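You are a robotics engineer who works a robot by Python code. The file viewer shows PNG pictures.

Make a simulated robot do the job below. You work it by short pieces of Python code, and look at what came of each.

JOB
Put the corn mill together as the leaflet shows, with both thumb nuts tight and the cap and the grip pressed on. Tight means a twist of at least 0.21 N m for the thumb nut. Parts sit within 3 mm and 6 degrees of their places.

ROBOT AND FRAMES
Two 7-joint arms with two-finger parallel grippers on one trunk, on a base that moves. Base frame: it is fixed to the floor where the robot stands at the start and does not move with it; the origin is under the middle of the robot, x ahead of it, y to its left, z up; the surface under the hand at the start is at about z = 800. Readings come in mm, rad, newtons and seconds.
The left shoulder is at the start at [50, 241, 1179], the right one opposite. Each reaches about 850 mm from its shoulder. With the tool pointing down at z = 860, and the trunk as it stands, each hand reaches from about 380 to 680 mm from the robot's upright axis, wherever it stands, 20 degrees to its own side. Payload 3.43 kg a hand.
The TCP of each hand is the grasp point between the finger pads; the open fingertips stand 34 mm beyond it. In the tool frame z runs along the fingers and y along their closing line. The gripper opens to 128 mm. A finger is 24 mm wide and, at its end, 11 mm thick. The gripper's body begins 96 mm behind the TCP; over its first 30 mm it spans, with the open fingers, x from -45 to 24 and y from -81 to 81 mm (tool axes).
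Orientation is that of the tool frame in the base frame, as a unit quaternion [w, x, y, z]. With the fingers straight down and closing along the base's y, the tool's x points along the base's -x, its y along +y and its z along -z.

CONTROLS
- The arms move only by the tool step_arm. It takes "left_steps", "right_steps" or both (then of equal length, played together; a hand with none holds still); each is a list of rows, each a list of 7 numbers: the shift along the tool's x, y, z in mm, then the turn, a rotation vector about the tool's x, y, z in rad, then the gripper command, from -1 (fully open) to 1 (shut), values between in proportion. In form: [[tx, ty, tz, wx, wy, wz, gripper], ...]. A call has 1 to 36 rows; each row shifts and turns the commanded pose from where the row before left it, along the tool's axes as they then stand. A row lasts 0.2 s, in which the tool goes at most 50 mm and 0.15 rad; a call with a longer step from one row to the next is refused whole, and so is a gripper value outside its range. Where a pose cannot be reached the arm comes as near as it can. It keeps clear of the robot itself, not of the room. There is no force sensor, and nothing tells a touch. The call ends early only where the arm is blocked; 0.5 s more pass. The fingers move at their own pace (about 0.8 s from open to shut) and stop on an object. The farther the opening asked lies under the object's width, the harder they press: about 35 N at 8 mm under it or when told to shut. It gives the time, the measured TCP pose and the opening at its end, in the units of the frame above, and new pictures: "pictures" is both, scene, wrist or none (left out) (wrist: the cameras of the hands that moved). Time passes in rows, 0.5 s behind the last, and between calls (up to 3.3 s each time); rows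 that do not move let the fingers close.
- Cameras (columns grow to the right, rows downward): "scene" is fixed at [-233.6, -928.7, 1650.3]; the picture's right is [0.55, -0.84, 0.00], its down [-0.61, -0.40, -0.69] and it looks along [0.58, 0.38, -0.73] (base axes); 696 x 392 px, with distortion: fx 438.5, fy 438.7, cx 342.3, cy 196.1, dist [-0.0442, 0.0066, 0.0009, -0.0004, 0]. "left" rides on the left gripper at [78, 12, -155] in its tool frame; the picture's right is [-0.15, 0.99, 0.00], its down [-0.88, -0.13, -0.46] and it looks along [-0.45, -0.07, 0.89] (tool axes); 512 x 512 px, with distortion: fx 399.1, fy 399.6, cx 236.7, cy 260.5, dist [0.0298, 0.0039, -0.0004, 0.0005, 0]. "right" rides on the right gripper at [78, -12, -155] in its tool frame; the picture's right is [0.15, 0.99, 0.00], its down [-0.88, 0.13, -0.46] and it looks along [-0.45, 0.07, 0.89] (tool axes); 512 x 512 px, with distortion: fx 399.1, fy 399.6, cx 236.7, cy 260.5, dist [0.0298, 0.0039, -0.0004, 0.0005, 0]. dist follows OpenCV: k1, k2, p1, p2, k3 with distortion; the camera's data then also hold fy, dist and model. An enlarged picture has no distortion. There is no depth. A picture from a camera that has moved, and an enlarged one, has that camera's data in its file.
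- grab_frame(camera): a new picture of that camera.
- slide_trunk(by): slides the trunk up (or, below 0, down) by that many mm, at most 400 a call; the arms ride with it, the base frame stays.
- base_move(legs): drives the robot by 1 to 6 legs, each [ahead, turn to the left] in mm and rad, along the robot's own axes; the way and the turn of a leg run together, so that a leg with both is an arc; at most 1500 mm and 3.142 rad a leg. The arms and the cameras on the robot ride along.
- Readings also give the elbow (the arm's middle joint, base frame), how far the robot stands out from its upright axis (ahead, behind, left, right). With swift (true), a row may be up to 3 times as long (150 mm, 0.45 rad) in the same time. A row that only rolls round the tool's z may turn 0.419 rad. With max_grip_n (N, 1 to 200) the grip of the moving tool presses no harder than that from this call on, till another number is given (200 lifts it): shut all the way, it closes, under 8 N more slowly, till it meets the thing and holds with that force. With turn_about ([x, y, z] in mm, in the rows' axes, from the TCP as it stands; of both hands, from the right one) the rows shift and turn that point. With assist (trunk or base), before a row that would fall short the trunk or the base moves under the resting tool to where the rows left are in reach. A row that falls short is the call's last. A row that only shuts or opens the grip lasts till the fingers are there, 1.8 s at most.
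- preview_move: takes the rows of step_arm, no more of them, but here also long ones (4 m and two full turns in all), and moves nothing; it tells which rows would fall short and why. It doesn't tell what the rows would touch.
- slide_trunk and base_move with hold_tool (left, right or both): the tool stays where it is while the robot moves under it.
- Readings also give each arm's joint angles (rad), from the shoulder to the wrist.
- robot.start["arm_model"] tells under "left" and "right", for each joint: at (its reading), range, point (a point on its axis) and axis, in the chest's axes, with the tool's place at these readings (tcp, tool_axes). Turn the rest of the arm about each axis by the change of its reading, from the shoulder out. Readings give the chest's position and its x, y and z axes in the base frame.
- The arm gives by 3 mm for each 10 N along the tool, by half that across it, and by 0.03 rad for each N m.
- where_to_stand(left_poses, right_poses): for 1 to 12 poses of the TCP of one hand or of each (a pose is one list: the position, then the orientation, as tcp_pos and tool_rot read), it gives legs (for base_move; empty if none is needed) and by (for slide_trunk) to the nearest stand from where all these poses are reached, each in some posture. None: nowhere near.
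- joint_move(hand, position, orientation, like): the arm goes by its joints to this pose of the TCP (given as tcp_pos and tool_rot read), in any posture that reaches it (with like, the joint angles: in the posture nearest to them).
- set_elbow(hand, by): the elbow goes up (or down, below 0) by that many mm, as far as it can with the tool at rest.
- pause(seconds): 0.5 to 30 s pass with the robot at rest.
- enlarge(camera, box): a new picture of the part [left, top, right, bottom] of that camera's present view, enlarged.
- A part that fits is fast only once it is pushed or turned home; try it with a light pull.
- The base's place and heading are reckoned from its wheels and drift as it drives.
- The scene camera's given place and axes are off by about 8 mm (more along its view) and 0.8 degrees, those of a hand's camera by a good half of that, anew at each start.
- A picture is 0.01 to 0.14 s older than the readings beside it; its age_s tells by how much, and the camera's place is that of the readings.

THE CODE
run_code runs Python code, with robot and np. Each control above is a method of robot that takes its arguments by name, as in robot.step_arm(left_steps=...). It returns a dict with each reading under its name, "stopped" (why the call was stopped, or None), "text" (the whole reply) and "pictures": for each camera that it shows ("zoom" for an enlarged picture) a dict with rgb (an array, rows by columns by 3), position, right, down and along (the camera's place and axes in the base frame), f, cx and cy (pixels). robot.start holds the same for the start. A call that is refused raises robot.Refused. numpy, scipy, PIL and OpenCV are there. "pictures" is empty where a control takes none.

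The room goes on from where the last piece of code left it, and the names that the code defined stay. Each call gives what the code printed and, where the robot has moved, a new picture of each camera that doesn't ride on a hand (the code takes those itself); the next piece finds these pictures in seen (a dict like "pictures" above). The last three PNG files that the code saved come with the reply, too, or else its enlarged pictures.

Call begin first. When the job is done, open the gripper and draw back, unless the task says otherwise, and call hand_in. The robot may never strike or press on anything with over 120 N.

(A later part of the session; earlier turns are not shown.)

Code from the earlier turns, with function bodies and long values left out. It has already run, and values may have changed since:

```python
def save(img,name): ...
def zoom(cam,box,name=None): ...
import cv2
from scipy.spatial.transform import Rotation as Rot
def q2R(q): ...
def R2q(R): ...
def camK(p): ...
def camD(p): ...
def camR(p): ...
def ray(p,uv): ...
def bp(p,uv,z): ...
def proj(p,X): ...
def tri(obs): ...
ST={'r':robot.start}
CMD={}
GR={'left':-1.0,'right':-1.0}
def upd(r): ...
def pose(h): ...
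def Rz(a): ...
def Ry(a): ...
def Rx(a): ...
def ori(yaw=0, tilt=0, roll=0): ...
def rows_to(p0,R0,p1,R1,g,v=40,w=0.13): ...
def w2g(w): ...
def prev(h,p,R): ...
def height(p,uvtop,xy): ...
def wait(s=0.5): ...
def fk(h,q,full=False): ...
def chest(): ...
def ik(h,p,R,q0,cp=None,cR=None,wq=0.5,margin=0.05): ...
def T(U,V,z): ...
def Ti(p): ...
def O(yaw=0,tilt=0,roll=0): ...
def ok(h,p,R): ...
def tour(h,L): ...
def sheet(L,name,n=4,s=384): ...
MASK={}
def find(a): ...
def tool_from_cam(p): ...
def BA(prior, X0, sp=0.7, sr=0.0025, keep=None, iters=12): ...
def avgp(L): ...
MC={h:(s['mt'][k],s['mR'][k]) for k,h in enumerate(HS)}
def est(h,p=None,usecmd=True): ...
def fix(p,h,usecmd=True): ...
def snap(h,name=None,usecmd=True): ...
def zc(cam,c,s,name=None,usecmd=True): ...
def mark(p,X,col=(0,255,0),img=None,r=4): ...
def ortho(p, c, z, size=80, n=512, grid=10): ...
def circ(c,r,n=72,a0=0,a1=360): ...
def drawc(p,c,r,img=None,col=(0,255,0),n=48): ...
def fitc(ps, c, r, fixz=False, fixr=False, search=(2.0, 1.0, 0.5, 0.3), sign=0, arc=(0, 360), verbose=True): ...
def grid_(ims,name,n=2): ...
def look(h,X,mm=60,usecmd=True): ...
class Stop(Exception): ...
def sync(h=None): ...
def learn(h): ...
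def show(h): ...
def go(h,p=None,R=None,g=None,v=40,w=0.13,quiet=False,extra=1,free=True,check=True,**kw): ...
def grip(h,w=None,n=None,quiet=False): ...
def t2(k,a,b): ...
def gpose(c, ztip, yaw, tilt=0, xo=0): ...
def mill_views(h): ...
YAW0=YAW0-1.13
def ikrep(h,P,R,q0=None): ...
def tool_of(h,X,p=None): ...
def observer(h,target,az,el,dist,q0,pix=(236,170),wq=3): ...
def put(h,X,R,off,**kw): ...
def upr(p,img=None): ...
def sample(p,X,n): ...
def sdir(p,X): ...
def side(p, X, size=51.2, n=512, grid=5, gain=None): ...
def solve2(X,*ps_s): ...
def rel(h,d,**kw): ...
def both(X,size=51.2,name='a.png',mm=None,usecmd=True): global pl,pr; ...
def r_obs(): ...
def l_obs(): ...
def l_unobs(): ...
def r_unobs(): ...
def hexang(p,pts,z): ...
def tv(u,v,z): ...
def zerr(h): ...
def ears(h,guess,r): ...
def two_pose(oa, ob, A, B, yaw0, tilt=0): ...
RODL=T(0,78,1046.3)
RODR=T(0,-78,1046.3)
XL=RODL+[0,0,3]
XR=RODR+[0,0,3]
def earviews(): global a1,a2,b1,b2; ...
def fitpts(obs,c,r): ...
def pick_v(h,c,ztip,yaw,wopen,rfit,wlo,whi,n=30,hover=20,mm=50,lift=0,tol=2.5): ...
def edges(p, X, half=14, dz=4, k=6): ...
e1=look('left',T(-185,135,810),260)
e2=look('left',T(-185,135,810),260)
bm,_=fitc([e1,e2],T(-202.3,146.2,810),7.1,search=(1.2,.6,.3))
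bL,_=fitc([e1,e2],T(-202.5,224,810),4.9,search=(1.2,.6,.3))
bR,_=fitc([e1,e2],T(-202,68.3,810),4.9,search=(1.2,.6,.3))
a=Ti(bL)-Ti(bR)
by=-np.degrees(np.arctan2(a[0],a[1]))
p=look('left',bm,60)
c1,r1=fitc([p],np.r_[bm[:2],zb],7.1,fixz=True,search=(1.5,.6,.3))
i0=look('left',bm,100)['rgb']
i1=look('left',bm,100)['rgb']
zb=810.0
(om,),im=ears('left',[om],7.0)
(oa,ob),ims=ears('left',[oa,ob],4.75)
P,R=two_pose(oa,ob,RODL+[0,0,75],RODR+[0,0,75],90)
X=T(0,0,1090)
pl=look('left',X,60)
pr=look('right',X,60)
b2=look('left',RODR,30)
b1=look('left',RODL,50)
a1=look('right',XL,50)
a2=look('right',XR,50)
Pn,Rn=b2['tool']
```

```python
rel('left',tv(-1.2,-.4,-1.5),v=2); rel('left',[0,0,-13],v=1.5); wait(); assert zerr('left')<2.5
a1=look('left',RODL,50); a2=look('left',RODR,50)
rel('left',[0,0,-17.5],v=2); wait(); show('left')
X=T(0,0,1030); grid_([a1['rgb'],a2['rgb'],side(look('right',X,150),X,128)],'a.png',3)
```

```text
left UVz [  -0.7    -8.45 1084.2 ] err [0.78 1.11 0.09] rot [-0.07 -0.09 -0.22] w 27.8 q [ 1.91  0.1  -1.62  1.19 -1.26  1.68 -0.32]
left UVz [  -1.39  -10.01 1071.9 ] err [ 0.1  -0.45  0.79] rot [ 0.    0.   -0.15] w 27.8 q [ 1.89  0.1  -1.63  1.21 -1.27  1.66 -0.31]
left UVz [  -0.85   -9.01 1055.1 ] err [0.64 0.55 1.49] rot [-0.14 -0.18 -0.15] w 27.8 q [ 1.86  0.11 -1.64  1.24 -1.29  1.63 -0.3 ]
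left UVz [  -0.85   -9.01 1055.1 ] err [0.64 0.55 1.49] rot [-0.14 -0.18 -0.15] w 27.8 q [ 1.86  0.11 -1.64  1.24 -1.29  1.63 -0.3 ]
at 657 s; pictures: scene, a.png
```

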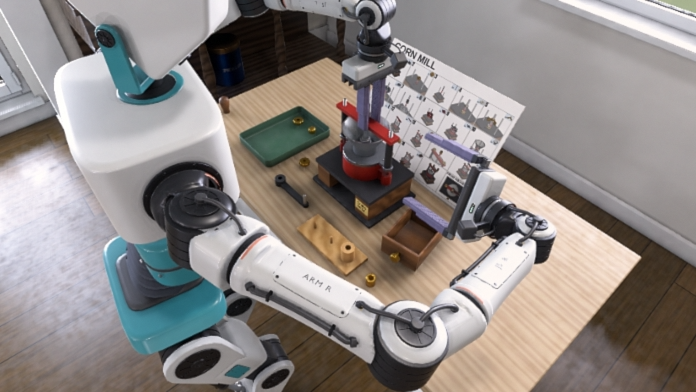

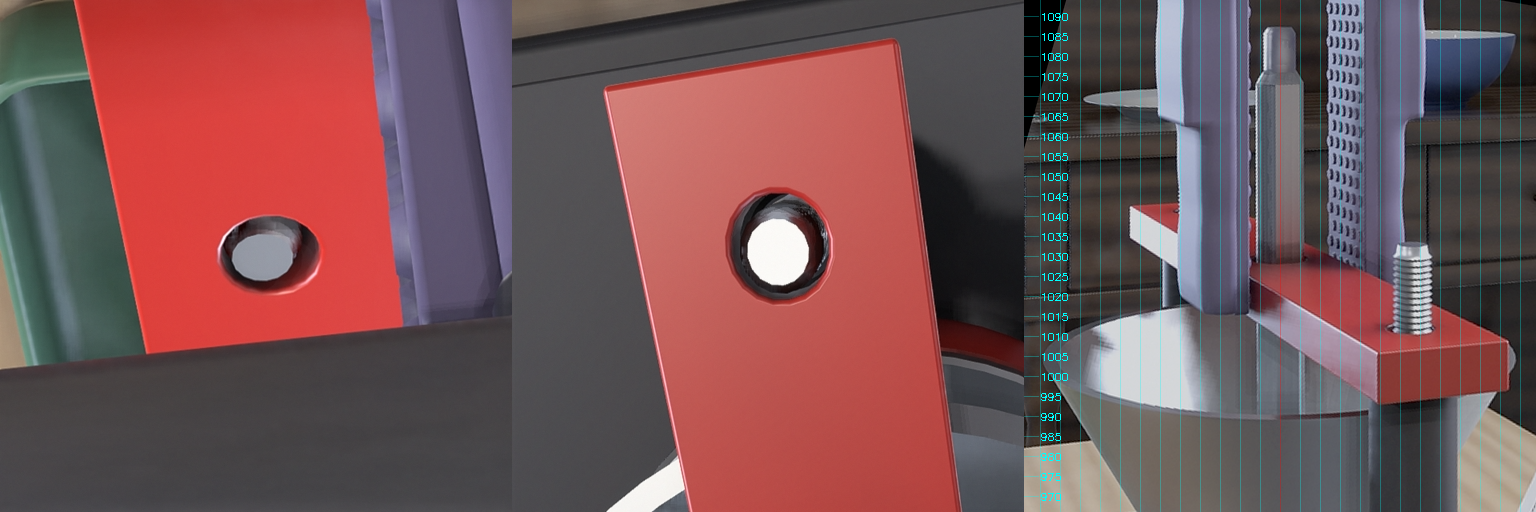

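```python
rel('left',[0,0,0.8],quiet=True); grip('left',50); rel('left',[0,0,95],v=20,free=True); wait()
X=T(0,-78,1030); i0=side(look('right',X,60),X)
go('left',T(-50,180,1140),O(30,0),quiet=True); go('left',T(-60,185,960),O(0,0),g=w2g(70)); wait(); m1=look('left',T(-63,176,812),60)
go('left',T(-100,200,900),O(-10,20)); wait(); m2=look('left',T(-63,176,812),60)
grid_([i0,ortho(m1,(-63,176),815,51.2,512,5),ortho(m2,(-63,176),815,51.2,512,5),m2['rgb']],'a.png')
```

```text
left UVz [  -1.78   -8.67 1055.7 ] err [-0.3   0.89  1.29] rot [ 0.09 -0.07  0.01] w 49.6 q [ 1.86  0.11 -1.64  1.23 -1.29  1.63 -0.3 ]
left UVz [  -1.77   -9.08 1152.1 ] err [-0.28  0.48  2.69] rot [-0.02  0.16 -0.15] w 49.6 q [ 2.    0.05 -1.56  1.04 -1.21  1.81 -0.38]
left UVz [-60.94 186.78 959.9 ] err [-0.94  1.78 -0.1 ] rot [ 0.03 -0.23 -0.02] w 69.9 q [ 1.72  0.8  -1.7   2.01 -1.49  1.51 -1.79]
left UVz [-100.28  199.51  900.7 ] err [-0.28 -0.49  0.7 ] rot [-0.18  0.23  0.2 ] w 69.9 q [ 1.6   0.95 -1.86  2.44 -2.12  1.37 -1.59]
at 667 s; pictures: scene, a.png
```

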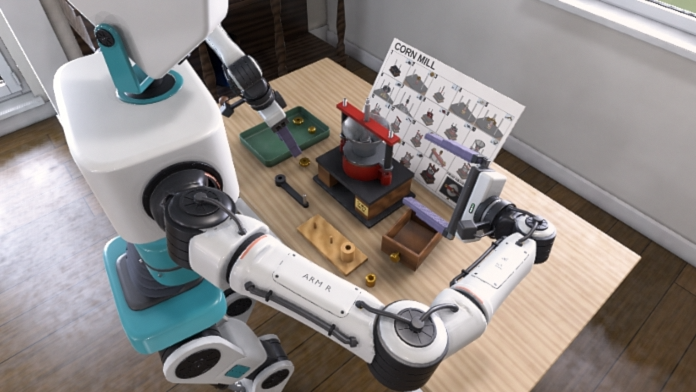

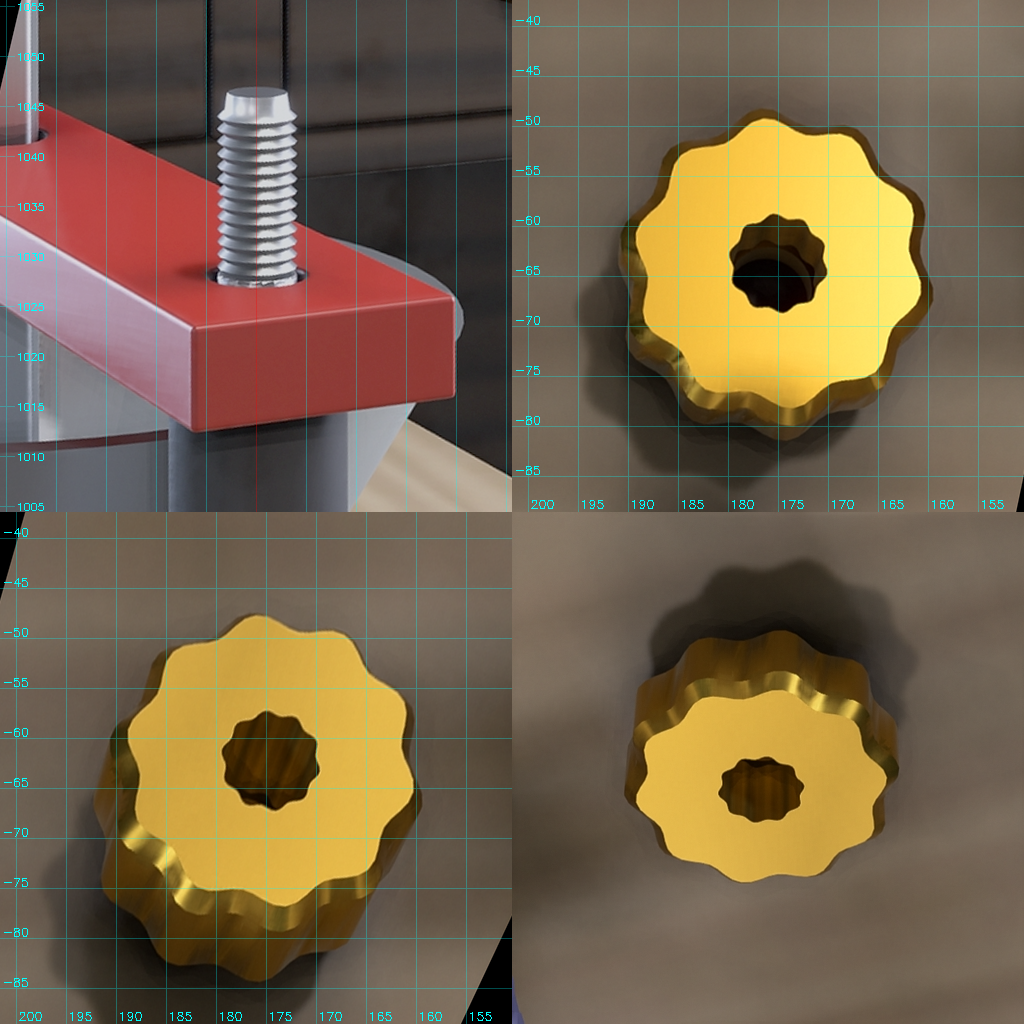

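```python
n1c,e=tri([(m1,proj(m1,T(-63.7,175.0,815))),(m2,proj(m2,T(-62.3,174.6,815)))]); print(Ti(n1c),e)
go('left',T(-64,175,900),O(5.3,0),quiet=True)
off,im=pick_v('left',n1c,806,5.3,48,4.6,26,33,n=25,hover=12,mm=45)
rel('left',[0,0,100],v=20); go('left',T(-40,175,1100),free=False,quiet=True); go('left',T(0,78,1110),O(90,0),free=False); wait()
def roll_rows(ang,dz,g,step=0.3):
    n=max(1,int(np.ceil(abs(np.radians(ang))/step))); return [[0,0,float(dz/n),0,0,float(np.radians(ang)/n),g] for _ in range(n)]
print(robot.preview_move(left_steps=roll_rows(-170,0,1.))['text']); print(robot.preview_move(left_steps=roll_rows(140,0,1.))['text'])
save(im,'a.png')
```

```text
[-64.31 175.3  817.54] [0.08182993141944991, 0.08182993141942255]
circle [-63.67 175.21 817.54] r 4.73 mad 0.132 n 90
left UVz [-63.73 175.1  840.1 ] err [ 0.26 -0.15  0.1 ] rot [ 0.07 -0.34 -0.02] w 47.9 q [ 1.49  0.73 -1.83  1.94 -1.75  1.3  -1.65]
left UVz [-63.76 175.2  840.1 ] err [ 0.19 -0.03  0.09] rot [-0.08 -0.2  -0.02] w 28.8 q [ 1.49  0.73 -1.83  1.94 -1.75  1.3  -1.65]
circle [-64.49 175.47 817.54] r 4.67 mad 0.131 n 83
in hand [ 0.49  0.06 22.3 ]
left UVz [-63.14 175.59 940.4 ] err [0.81 0.36 0.38] rot [-0.08 -0.2  -0.02] w 28.8 q [ 1.66  0.77 -1.7   2.   -1.55  1.48 -1.66]
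left UVz [   0.37   77.93 1109.6 ] err [ 0.37 -0.07 -0.4 ] rot [-0.25  0.05 -0.05] w 28.8 q [ 2.02  0.36 -1.7   1.41 -1.16  1.67 -0.37]
every row is in reach
every row is in reach
at 680 s; pictures: scene, a.png
```

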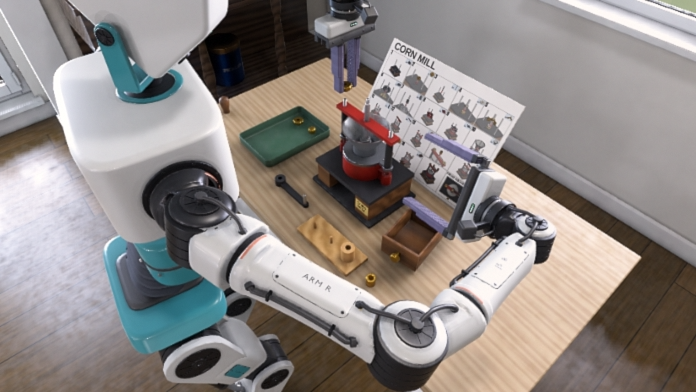

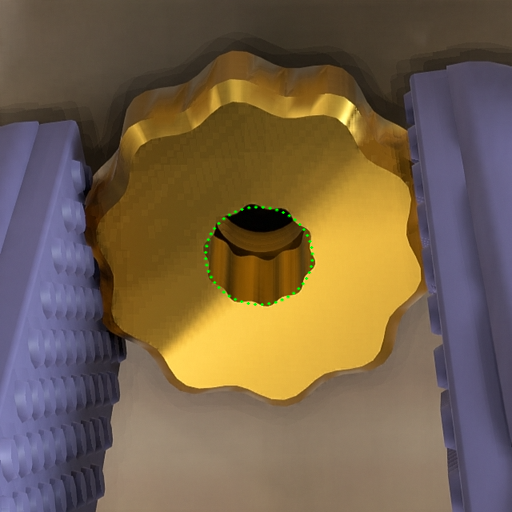

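```python
go('left',T(0,78,1110),O(180,0),free=False,w=0.14)
Rn=O(180,0); put('left',RODL+[0,0,17.4+3.5],Rn,off,v=8,free=False); wait()
pl=look('left',XL,60); pr=look('right',XL,60)
edges(pl,RODL+[0,0,17],half=20,dz=1,k=8)
grid_([side(pl,XL+[0,0,-10],76.8),side(pr,XL),ortho(pl,(0,78),1067,51.2,512,5)],'a.png',3)
```

```text
left UVz [   2.25   78.27 1108.7 ] err [ 2.25  0.27 -1.3 ] rot [0.11 0.02 0.09] w 28.8 q [ 2.14  0.33 -1.88  1.41 -1.03  1.56  1.15]
left UVz [  -0.2    78.07 1088.2 ] err [ 0.29  0.01 -1.3 ] rot [0.11 0.02 0.09] w 28.8 q [ 2.11  0.34 -1.9   1.45 -1.06  1.52  1.17]
left z 1063 -19.20(95) -14.30(251) -4.35(163) -3.60(144) 4.25(108) 14.60(236) 15.55(201) 18.85(164)
at 685 s; pictures: scene, a.png
```

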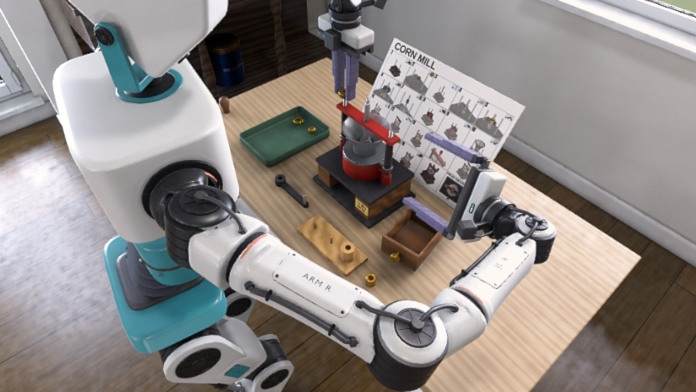

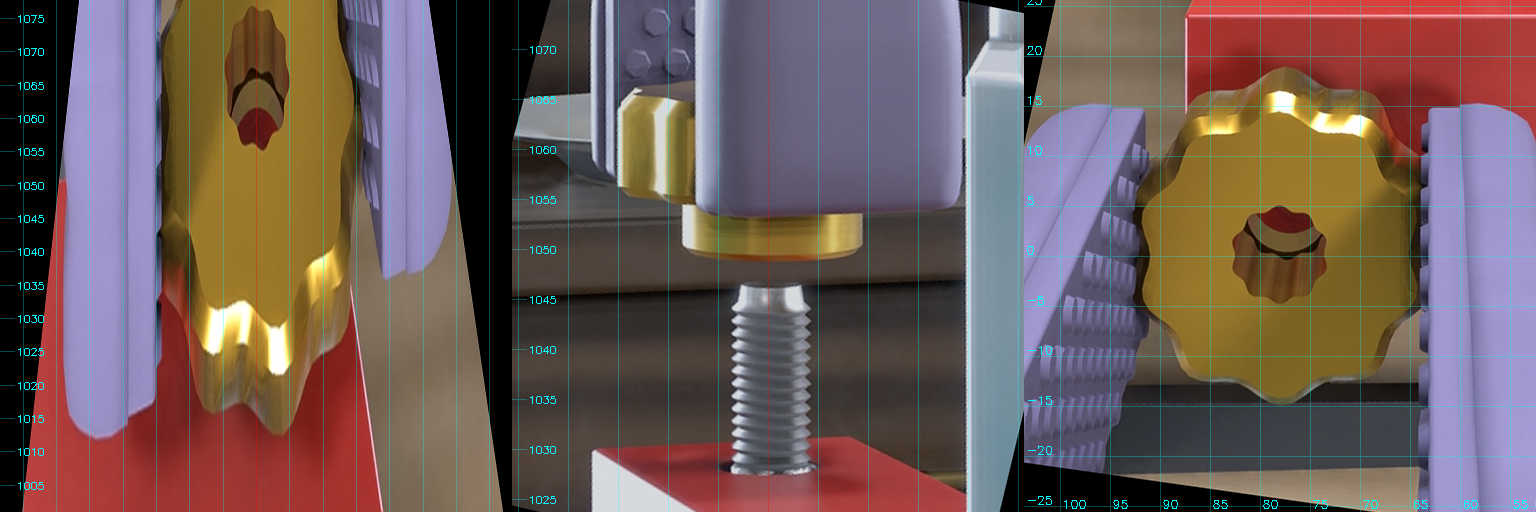

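```python
ims=[]
rel('left',tv(0,-.4,-3),v=1.5,quiet=True)
for k in range(6):
    rel('left',[0,0,-2],v=1,quiet=True); wait(); print(Ti(CMD['left'][0])[2],zerr('left'))
    ims.append(side(look('right',XL,55),RODL+[0,0,-3],38.4,384))
    if zerr('left')>1.6: break
grid_(ims,'a.png',3)
```

```text
1084.5002291573085 -0.6002291573083767
1082.5002291573085 -0.5002291573084676
1080.5002291573085 -0.40022915730855857
1078.5002291573085 -1.200229157308513
1076.5002291573085 -0.7002291573085131
1074.5002291573085 -0.40022915730855857
at 693 s; pictures: scene, a.png
```

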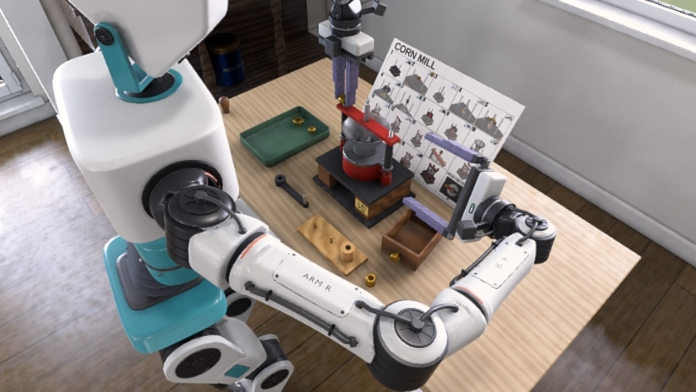

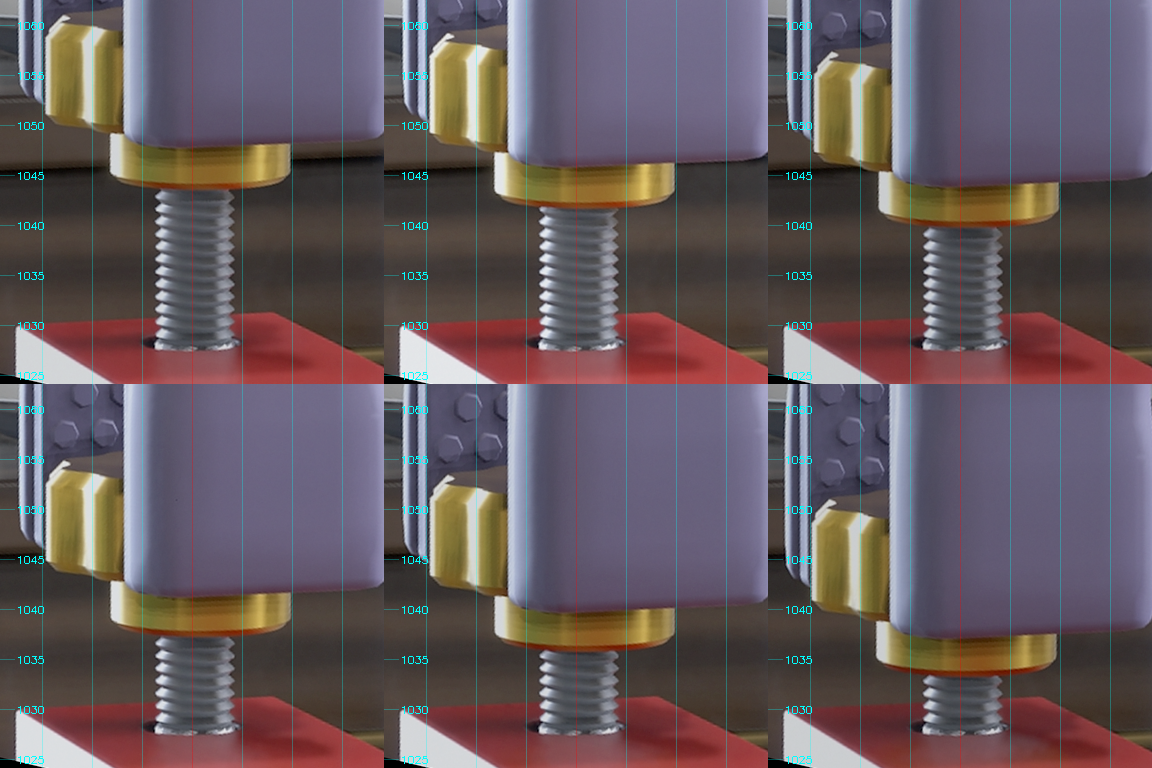

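```python
ims=[]
for k in range(6):
    rel('left',[0,0,-1.2],v=.6,quiet=True); wait(); print(Ti(CMD['left'][0])[2],zerr('left'))
    ims.append(side(look('right',RODL+[0,0,-10],45),RODL+[0,0,-12],25.6,384))
    if zerr('left')>1.3: break
grid_(ims,'a.png',3)
```

```text
1073.3002291573084 -0.7002291573085131
1072.1002291573084 0.4997708426915324
1070.9002291573083 1.6997708426915779
at 697 s; pictures: scene, a.png
```

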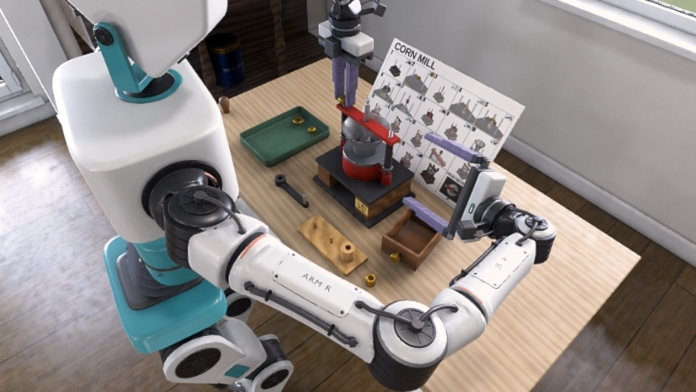

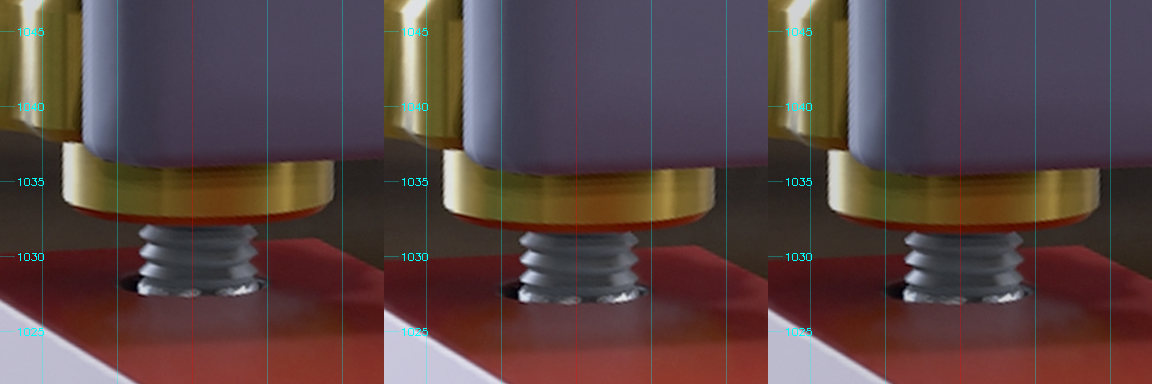

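```python
def yawerr(h):
    return np.degrees(Rot.from_matrix(pose(h)[1]@CMD[h][1].T).as_rotvec())[2]
def turn(h,ang,dz=0,w=0.14,extra=1):
    # ang>0: clockwise seen from above
    n=int(np.ceil(abs(ang)/150))
    for i in range(n):
        go(h,CMD[h][0]+[0,0,dz/n],Rz(-ang/n)@CMD[h][1],free=False,w=w,quiet=True,extra=extra if i==n-1 else 0)
def nutview(rod,cam='right'): return side(look(cam,rod+[0,0,-10],45),rod+[0,0,-12],25.6,384)
ims=[]
for k in range(5):
    turn('left',45,-0.15); wait(); print(k,'z',pose('left')[0][2],'zerr %.1f yawerr %.2f'%(zerr('left'),yawerr('left')),'w',ST['r']['left_width'],'q7',ST['r']['left_joint angles'][6])
    ims.append(nutview(RODL))
    if yawerr('left')>0.7: break
grid_(ims,'a.png',3)
```

```text
0 z 1072.5 zerr 1.7 yawerr 0.04 w 28.7 q7 0.419
1 z 1072.3 zerr 1.7 yawerr 0.11 w 28.7 q7 -0.346
2 z 1071.6 zerr 1.1 yawerr 0.38 w 28.7 q7 -1.107
3 z 1071.4 zerr 1.1 yawerr -0.02 w 28.7 q7 -1.885
4 z 1071.3 zerr 1.1 yawerr -0.06 w 28.7 q7 -2.665
at 707 s; pictures: scene, a.png
```

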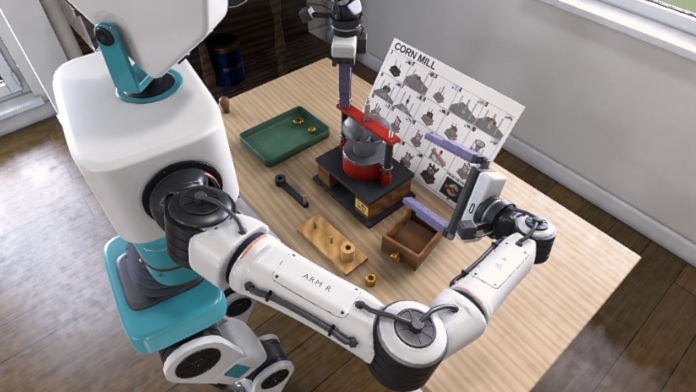

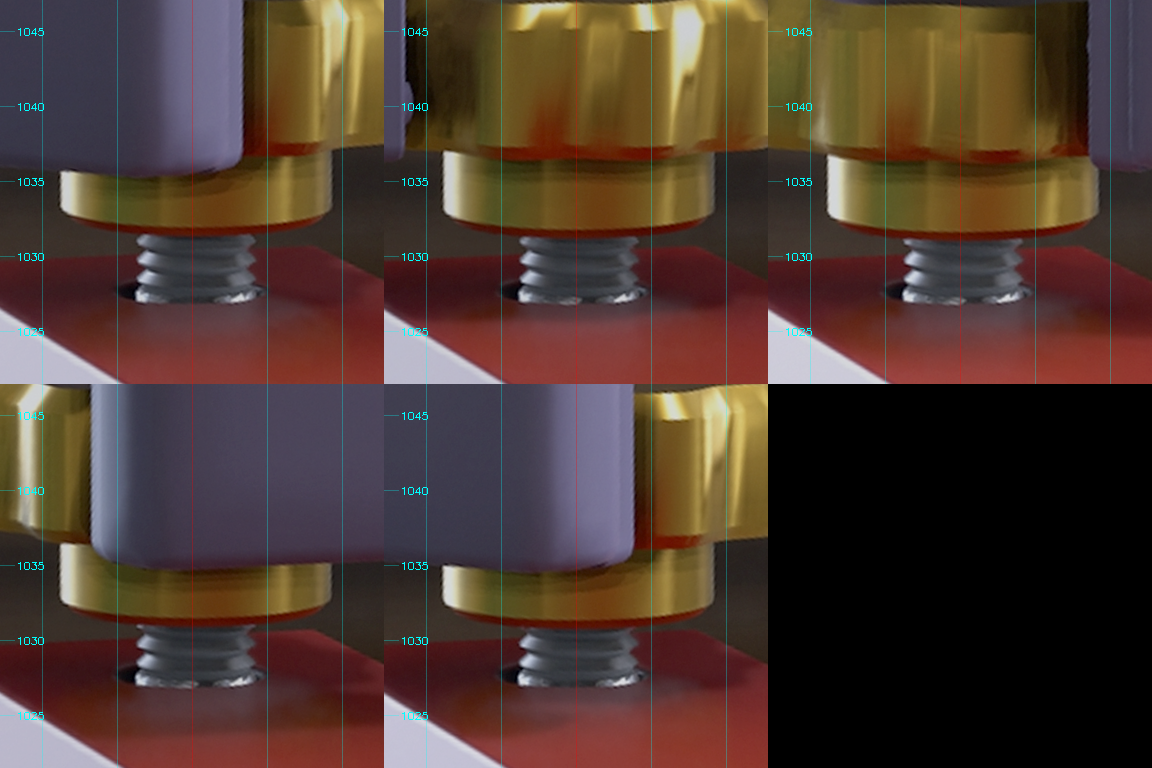

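```python
def roll(h,ang,dz=0,step=0.4,extra=1):
    rows=roll_rows(ang,-dz,GR[h],step)+[[0,0,0,0,0,0,GR[h]]]*extra
    r=upd(robot.step_arm(**{h+'_steps':rows}))
    if r['stopped'] or 'short' in r['text'] or 'blocked' in r['text']: sync(h); raise Stop(r['text'])
    P,R=CMD[h]; CMD[h]=(P-dz*R[:,2],R@Rz(ang))
def stat(h,tag=''):
    print(tag,'z %.1f'%pose(h)[0][2],'zerr %.1f yawerr %.2f'%(zerr(h),yawerr(h)),'xy',Ti(pose(h)[0])[:2],'w',ST['r'][h+'_width'],'q7',ST['r'][h+'_joint angles'][6])
def regrip(h,back=288,dz=0,n=20):
    grip(h,44,quiet=True); roll(h,-back,dz); grip(h,n=n,quiet=True); stat(h,'regrip')
ims=[]
for k in range(3):
    regrip('left',288,1.0 if k==0 else 0)
    for j in range(4):
        roll('left',72,-0.25,step=0.25); stat('left',k)
        if yawerr('left')>0.8: raise Stop('tight?')
    wait(); ims.append(nutview(RODL))
grid_(ims,'a.png',3)
```

```text
regrip z 1070.6 zerr -0.6 yawerr 0.05 xy [-0.17 77.97] w 28.6 q7 2.218
0 z 1070.3 zerr -0.6 yawerr -0.12 xy [-0.23 77.85] w 28.6 q7 1.028
0 z 1070.1 zerr -0.6 yawerr -0.34 xy [-0.36 77.92] w 28.6 q7 -0.19
0 z 1071.5 zerr 1.1 yawerr -0.14 xy [ 0.04 77.62] w 28.6 q7 -1.421
0 z 1071.3 zerr 1.1 yawerr -0.06 xy [ 0.17 77.55] w 28.6 q7 -2.66
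regrip z 1072.8 zerr 2.6 yawerr 0.05 xy [ 0.01 77.72] w 29.0 q7 2.22
1 z 1072.5 zerr 2.6 yawerr -0.24 xy [-0.05 77.59] w 29.0 q7 1.031
1 z 1072.3 zerr 2.6 yawerr -0.09 xy [-0.15 77.56] w 29.0 q7 -0.182
1 z 1070.9 zerr 1.5 yawerr -0.14 xy [ 0.17 77.55] w 29.0 q7 -1.415
1 z 1070.7 zerr 1.5 yawerr 0.09 xy [ 0.26 77.58] w 29.0 q7 -2.66
regrip z 1072.1 zerr 2.9 yawerr -0.06 xy [-0.85 77.46] w 28.8 q7 2.232
2 z 1071.9 zerr 3.0 yawerr -0.01 xy [-1.03 77.72] w 28.8 q7 1.035
2 z 1071.7 zerr 3.0 yawerr -0.34 xy [-0.74 77.8 ] w 28.8 q7 -0.187
2 z 1069.5 zerr 1.1 yawerr -0.26 xy [-0.39 78.01] w 28.8 q7 -1.415
2 z 1069.3 zerr 1.1 yawerr -0.22 xy [-0.43 77.79] w 28.8 q7 -2.658
at 748 s; pictures: scene, a.png
```

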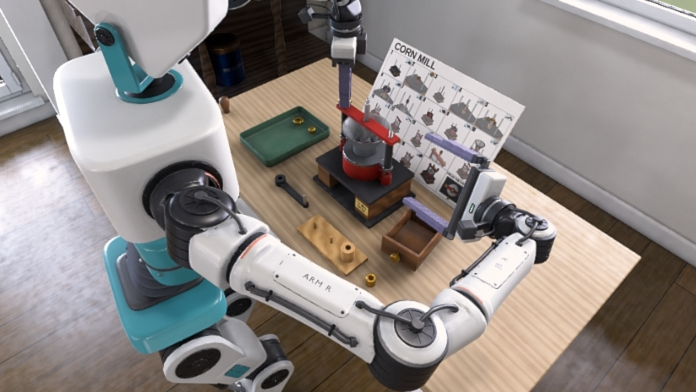

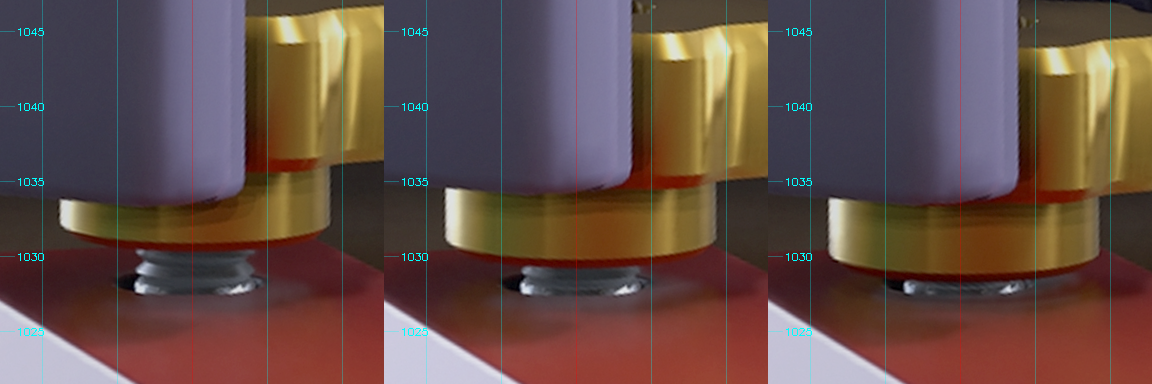

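```python
def tighten(h,maxang=288,step=12,thr=0.55):
    log=[]; w0=ST['r'][h+'_width']
    for j in range(int(maxang/step)):
        roll(h,step,-1.25*step/360,step=0.11,extra=1); e=yawerr(h); w=ST['r'][h+'_width']; log.append('%.2f'%e)
        if e>thr or w>w0+0.7:
            print(' '.join(log)); stat(h,'stopped after %d'%((j+1)*step)); return True
    print(' '.join(log)); stat(h,'stroke end'); return False
regrip('left',288,0.5); done=tighten('left'); wait(); ims=[nutview(RODL)]
if not done:
    regrip('left',288,0); done=tighten('left'); wait(); ims.append(nutview(RODL))
stat('left'); grid_(ims,'a.png',2)
```

```text
regrip z 1072.5 zerr 3.8 yawerr -0.06 xy [-0.47 78.3 ] w 28.7 q7 2.227
-0.28 -0.21 -0.37 -0.07 -0.25 -0.01 -0.28 -0.01 -0.48 -0.05 -0.34 -0.17 -0.42 -0.32 -0.21 -0.14 -0.21 -0.37 -0.07 -0.14 -0.35 -0.17 -0.27 0.19
stroke end z 1071.3 zerr 3.6 yawerr 0.19 xy [ 0.17 77.55] w 28.7 q7 -2.658
regrip z 1071.6 zerr 3.9 yawerr -0.06 xy [-1.28 79.63] w 28.8 q7 2.239
-0.14 -0.32 -0.14 -0.30 -0.36 -0.12 -0.03 0.14 -0.16 0.20 -0.10 -0.17 -0.10 0.10 -0.31 0.08 0.02 0.08 0.15 0.32
stopped after 240 z 1072.2 zerr 5.4 yawerr 0.32 xy [ 1.07 79.07] w 30.0 q7 -1.826
 z 1072.2 zerr 5.4 yawerr 0.32 xy [ 1.07 79.07] w 30.0 q7 -1.826
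at 796 s; pictures: scene, a.png
```

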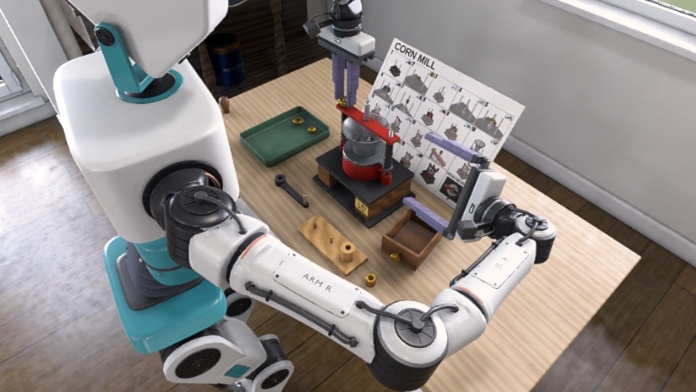

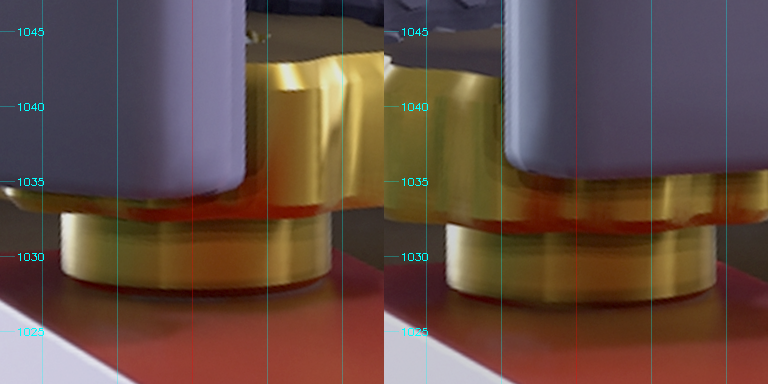

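```python
def camyaw(p):
    x=p['tool'][1][:,1]; return np.degrees(np.arctan2(x[1],x[0]))
def raw(h):
    p=robot.grab_frame(camera=h)['pictures'][h]; P,R=tool_from_cam(dict(p,h=h)); p['h']=h; p['tool']=(P,R); p['position']=P+R@MC[h][0]; p['right'],p['down'],p['along']=(R@MC[h][1]).T; return p
def vis_rot(p0,p1,h):
    # turn of the table's pattern about the vertical between two pictures (deg, anticlockwise turn of the hand)
    g0=cv2.cvtColor(p0['rgb'],cv2.COLOR_RGB2GRAY); g1=cv2.cvtColor(p1['rgb'],cv2.COLOR_RGB2GRAY)
    m=MASK[h].copy(); m[175:,110:370]=0
    k=cv2.goodFeaturesToTrack(g0,300,0.01,6,mask=m); k1,st,er=cv2.calcOpticalFlowPyrLK(g0,g1,k,None,winSize=(15,15))
    a=bp(p0,k[st[:,0]>0,0],830)[:,:2]; b=bp(p0,k1[st[:,0]>0,0],830)[:,:2]
    M,inl=cv2.estimateAffinePartial2D(a.astype(np.float32),b.astype(np.float32),ransacReprojThreshold=0.6)
    return -np.degrees(np.arctan2(M[1,0],M[0,0])),int(inl.sum())
def springback(h):
    wait(); p0=raw(h); grip(h,44,quiet=True); wait(); p1=raw(h)
    v,n=vis_rot(p0,p1,h); print('spring back: picture %.2f deg (%d points), readings %.2f deg -> %.2f N m'%(v,n,camyaw(p1)-camyaw(p0),abs(np.radians(v))/0.03),'dpos',p1['tool'][0]-p0['tool'][0]); return p0,p1
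p0,p1=springback('left'); stat('left')
p=look('left',RODL,50,usecmd=False); print('tool yaw',camyaw(p)-90-YAW0)
grid_([p0['rgb'],ortho(p,(0,78),1045,51.2,512,5)],'a.png')
```

```text
spring back: picture -0.70 deg (25 points), readings -0.58 deg -> 0.41 N m dpos [-1.55 -0.19 -0.  ]
 z 1070.7 zerr 3.9 yawerr -0.25 xy [-0.45 77.89] w 43.7 q7 -1.831
tool yaw 2.7145673337197707
at 798 s; pictures: scene, a.png
```

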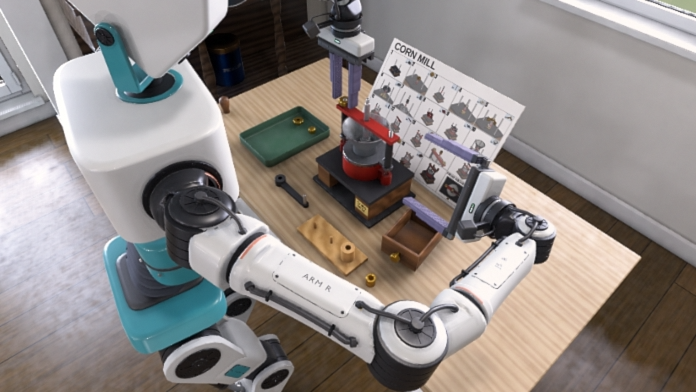

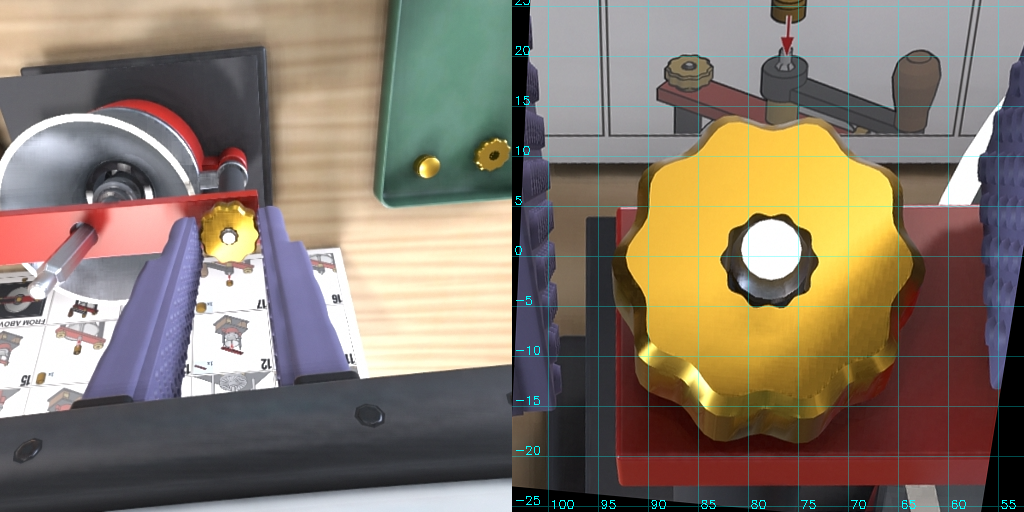

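```python
sync('left'); go('left',T(0,78,1068.5),O(54,0)); wait(); learn('left'); grip('left',n=35); wait(); e0=yawerr('left'); w0=ST['r']['left_width']
for j in range(12):
    roll('left',2.0,0,extra=1); e=yawerr('left')-e0; print(2*(j+1),'lag %.2f'%e,ST['r']['left_width'])
    if e>0.9 or ST['r']['left_width']>w0+1: break
p0,p1=springback('left')
p=look('left',RODL,50,usecmd=False)
grid_([ortho(p,(0,78),1045,51.2,512,5),cv2.resize(nutview(RODL),(512,512))],'a.png')
```

```text
left UVz [   0.18   77.14 1069.9 ] err [ 0.18 -0.86  1.4 ] rot [ 0.16 -0.03  0.09] w 43.7 q [ 1.9   0.38 -1.64  1.47 -1.27  1.65 -0.95]
left UVz [   0.24   78.72 1069.7 ] err [0.1  1.33 0.3 ] rot [-0.03  0.17 -0.04] w 28.4 q [ 1.9   0.38 -1.64  1.47 -1.27  1.66 -0.96]
2 lag 0.80 28.4
4 lag 1.10 28.7
spring back: picture -1.14 deg (37 points), readings -1.14 deg -> 0.66 N m dpos [ 1.31 -0.63 -0.31]
at 805 s; pictures: scene, a.png
```

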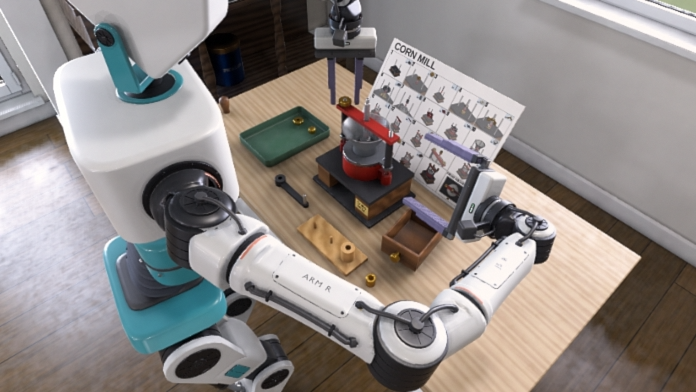

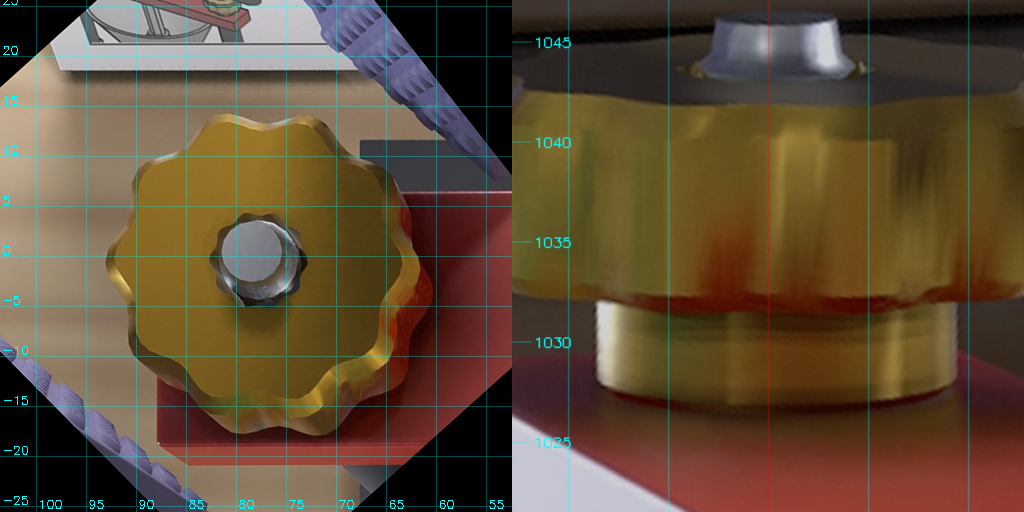

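```python
go('left',T(0,78,1140),v=20); go('left',T(20,300,1100),O(10,0),g=w2g(70)); go('left',T(33,334,940),O(5,0)); wait(); m1=look('left',T(33,334,818),60); c1_=look('left',T(38,272,818),60)
go('left',T(0,320,900),O(5,22)); wait(); m2=look('left',T(33,334,818),60); c2_=look('left',T(38,272,818),60)
grid_([ortho(m1,(33,334),819,51.2,512,5),ortho(m2,(33,334),819,51.2,512,5),ortho(c1_,(38,272),818,51.2,512,5),ortho(c2_,(38,272),818,51.2,512,5)],'a.png')
```

```text
left UVz [   1.87   78.48 1138.9 ] err [ 1.87  0.48 -1.1 ] rot [-0.05  0.01 -0.14] w 44.5 q [ 2.    0.34 -1.59  1.35 -1.2   1.78 -1.07]
left UVz [  18.43  299.31 1101.4 ] err [-1.57 -0.69  1.4 ] rot [ 0.19 -0.31 -0.01] w 69.4 q [ 1.92  0.94 -1.56  1.62 -1.35  1.84 -2.09]
left UVz [ 32.62 334.09 939.9 ] err [-0.38  0.09 -0.1 ] rot [-0.43 -0.2  -0.06] w 69.4 q [ 1.62  1.05 -1.67  1.68 -1.55  1.51 -2.28]
left UVz [ -0.05 320.43 899.7 ] err [-0.05  0.43 -0.3 ] rot [-0.01 -0.01  0.19] w 69.4 q [ 1.51  1.23 -1.73  2.16 -2.08  1.27 -1.87]
at 811 s; pictures: scene, a.png
```

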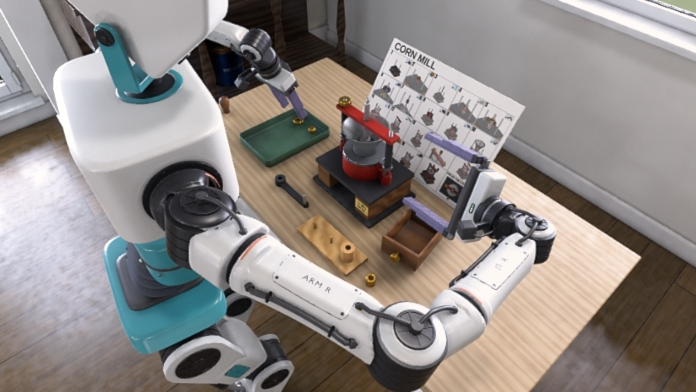

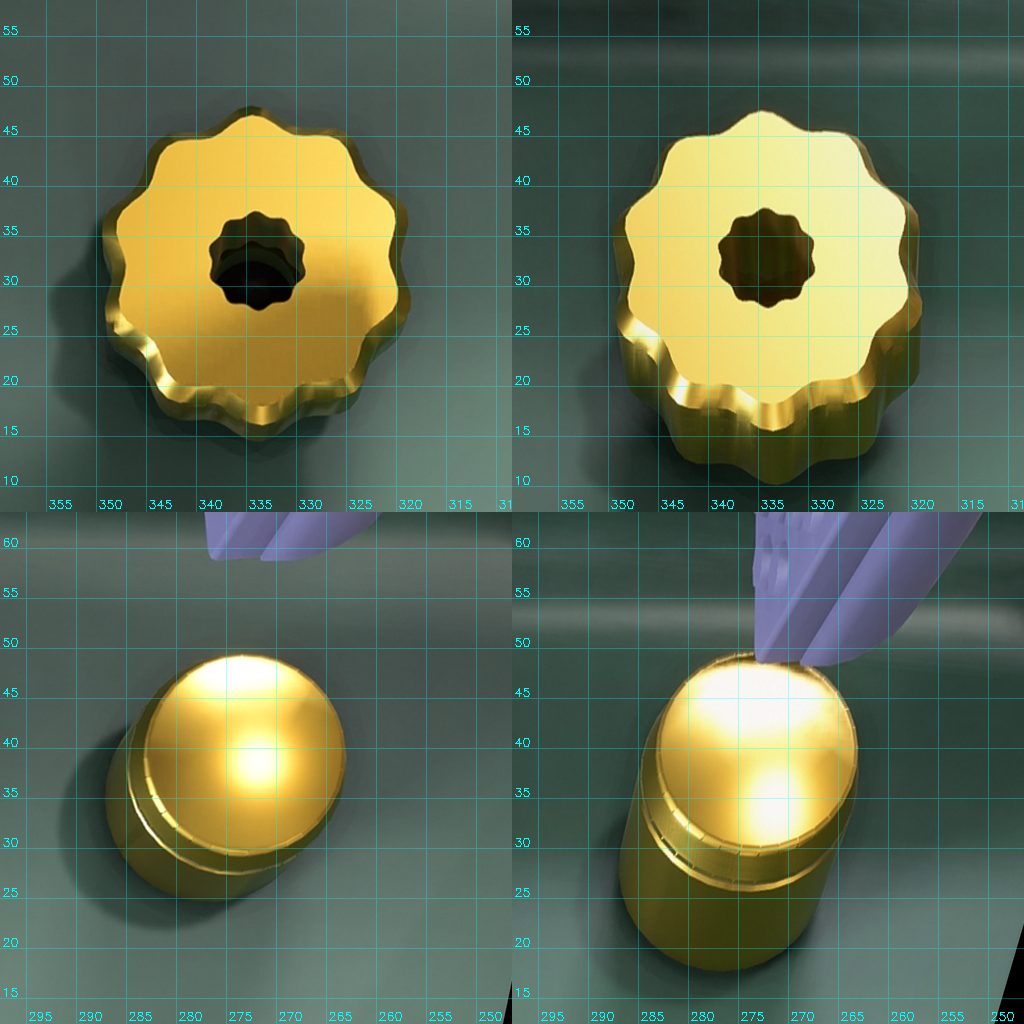

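```python
CAP=T(39,273.2,818.3)
go('left',T(32,334,900),O(2,0),quiet=True)
off,im=pick_v('left',T(32.3,334,819.3),809,2,48,4.6,26,33,n=20,hover=12,mm=45)
rel('left',[0,0,100],v=20); go('left',T(0,250,1150),O(40,0),free=False,quiet=True)
rel('right',tv(-10,-45,0),v=25,free=True)
go('left',T(0,-78,1150),O(90,0),free=False); go('left',T(0,-78,1110),O(180,0),free=False,w=0.14)
Rn=O(180,0); put('left',RODR+[0,0,16.3+3.5],Rn,off,v=8,free=False); wait()
pl=look('left',XR,70); pr=look('right',XR,60)
grid_([side(pr,XR),ortho(pl,(0,-78),1066,51.2,512,5),ortho(pl,(0,-78),1028.3,51.2,512,5)],'a.png',3)
```

```text
circle [ 31.93 334.15 819.3 ] r 4.73 mad 0.130 n 90
left UVz [ 33.01 334.52 842.3 ] err [ 0.9   0.44 -0.7 ] rot [-0.24  0.08  0.17] w 47.6 q [ 1.47  1.01 -1.75  1.62 -1.64  1.3  -2.33]
left UVz [ 32.69 334.21 842.8 ] err [ 0.44  0.07 -0.1 ] rot [ 0.19 -0.22 -0.09] w 28.7 q [ 1.47  1.01 -1.75  1.63 -1.65  1.31 -2.32]
circle [ 32.26 334.34 819.3 ] r 4.74 mad 0.126 n 90
in hand [ 0.42 -0.12 23.73]
left UVz [ 32.21 334.07 940.2 ] err [-0.04 -0.07 -2.69] rot [ 0.19 -0.22 -0.09] w 28.7 q [ 1.62  1.05 -1.65  1.68 -1.55  1.53 -2.32]
right UVz [ -60.92 -276.88 1054.4 ] err [-0.51  0.26  0.97] rot [-0.18 -0.02 -0.13] w 128.1 q [ 1.31  1.14 -1.44  1.24 -0.26  1.5  -2.83]
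left UVz [   1.1   -78.12 1148.9 ] err [ 1.1  -0.12 -1.1 ] rot [-0.05 -0.25  0.11] w 28.7 q [ 2.04 -0.25 -1.7   0.64 -1.11  1.79 -0.5 ]
left UVz [   0.09  -77.89 1110.2 ] err [0.09 0.11 0.2 ] rot [ 0.26 -0.19  0.09] w 28.7 q [ 2.05 -0.21 -1.87  0.78 -0.97  1.64  1.1 ]
left UVz [  -0.38  -78.76 1090.3 ] err [ 0.04 -0.65  0.47] rot [ 0.28 -0.31 -0.27] w 28.7 q [ 2.02 -0.19 -1.88  0.84 -0.99  1.6   1.12]
at 829 s; pictures: scene, a.png
```

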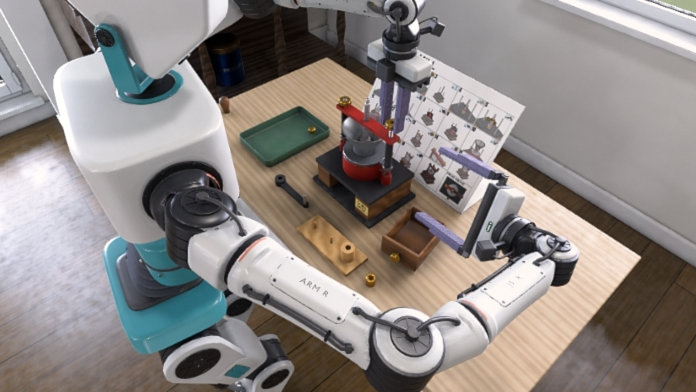

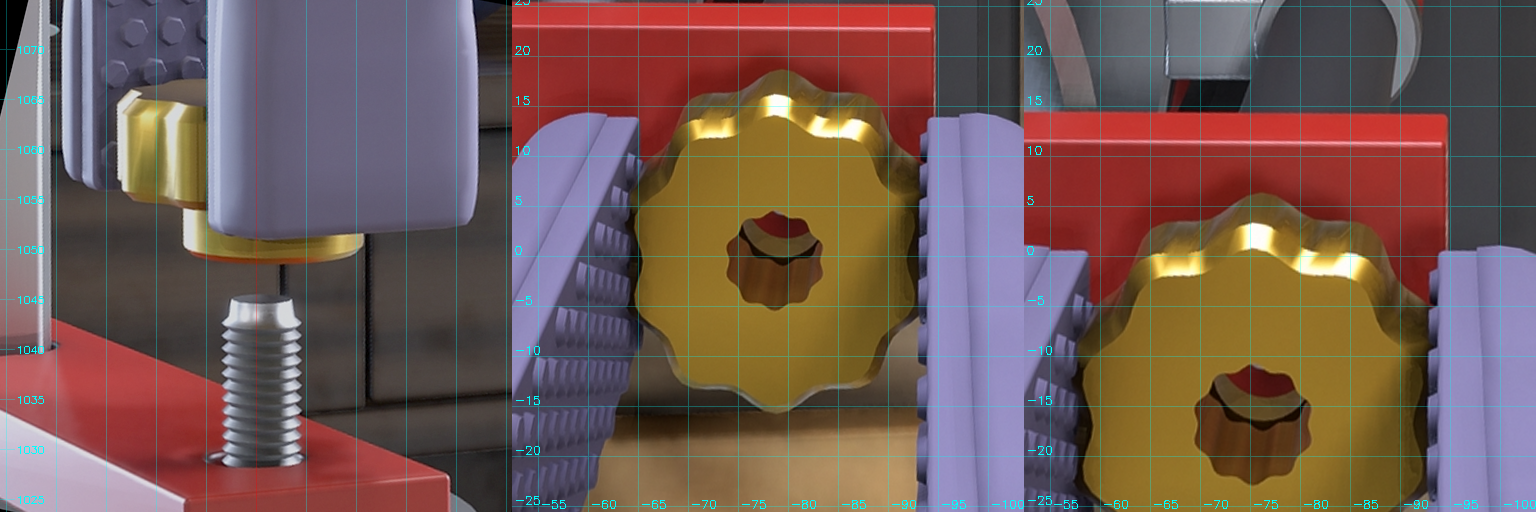

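```python
d=solve2(XR,(pl,-0.4),(pr,-1.2)); rel('left',d+[0,0,-2.5],v=1.5,quiet=True); wait(); ims=[side(look('right',XR,55),RODR+[0,0,-3],38.4,384)]
rel('left',[0,0,-11],v=1.2,quiet=True); wait(); z0=zerr('left'); print(z0); assert z0<2.2
for k in range(6):
    rel('left',[0,0,-1.2],v=.6,quiet=True); wait(); print(Ti(CMD['left'][0])[2],zerr('left'))
    if zerr('left')>z0+1.6: break
ims.append(nutview(RODR))
for k in range(4):
    roll('left',54,-0.19,step=0.14); stat('left',k)
    if yawerr('left')>0.8: break
wait(); ims.append(nutview(RODR)); grid_(ims,'a.png',3)
```

```text
dUV [-1.36 -0.12]
-0.234001638943937
1075.1340016389438 -2.2340016389437096
1073.9340016389438 -1.2340016389437096
1072.7340016389437 -1.0340016389436641
1071.5340016389437 0.16599836105638133
1070.3340016389436 1.3659983610564268
0 z 1071.3 zerr 1.2 yawerr 0.32 xy [ -1.49 -76.8 ] w 28.7 q7 0.239
1 z 1071.1 zerr 1.1 yawerr 0.32 xy [ -0.42 -77.21] w 28.7 q7 -0.693
2 z 1070.9 zerr 1.1 yawerr 0.25 xy [  1.04 -77.93] w 28.7 q7 -1.63
3 z 1070.2 zerr 0.6 yawerr 0.48 xy [ -0.04 -78.14] w 28.7 q7 -2.548
at 846 s; pictures: scene, a.png
```

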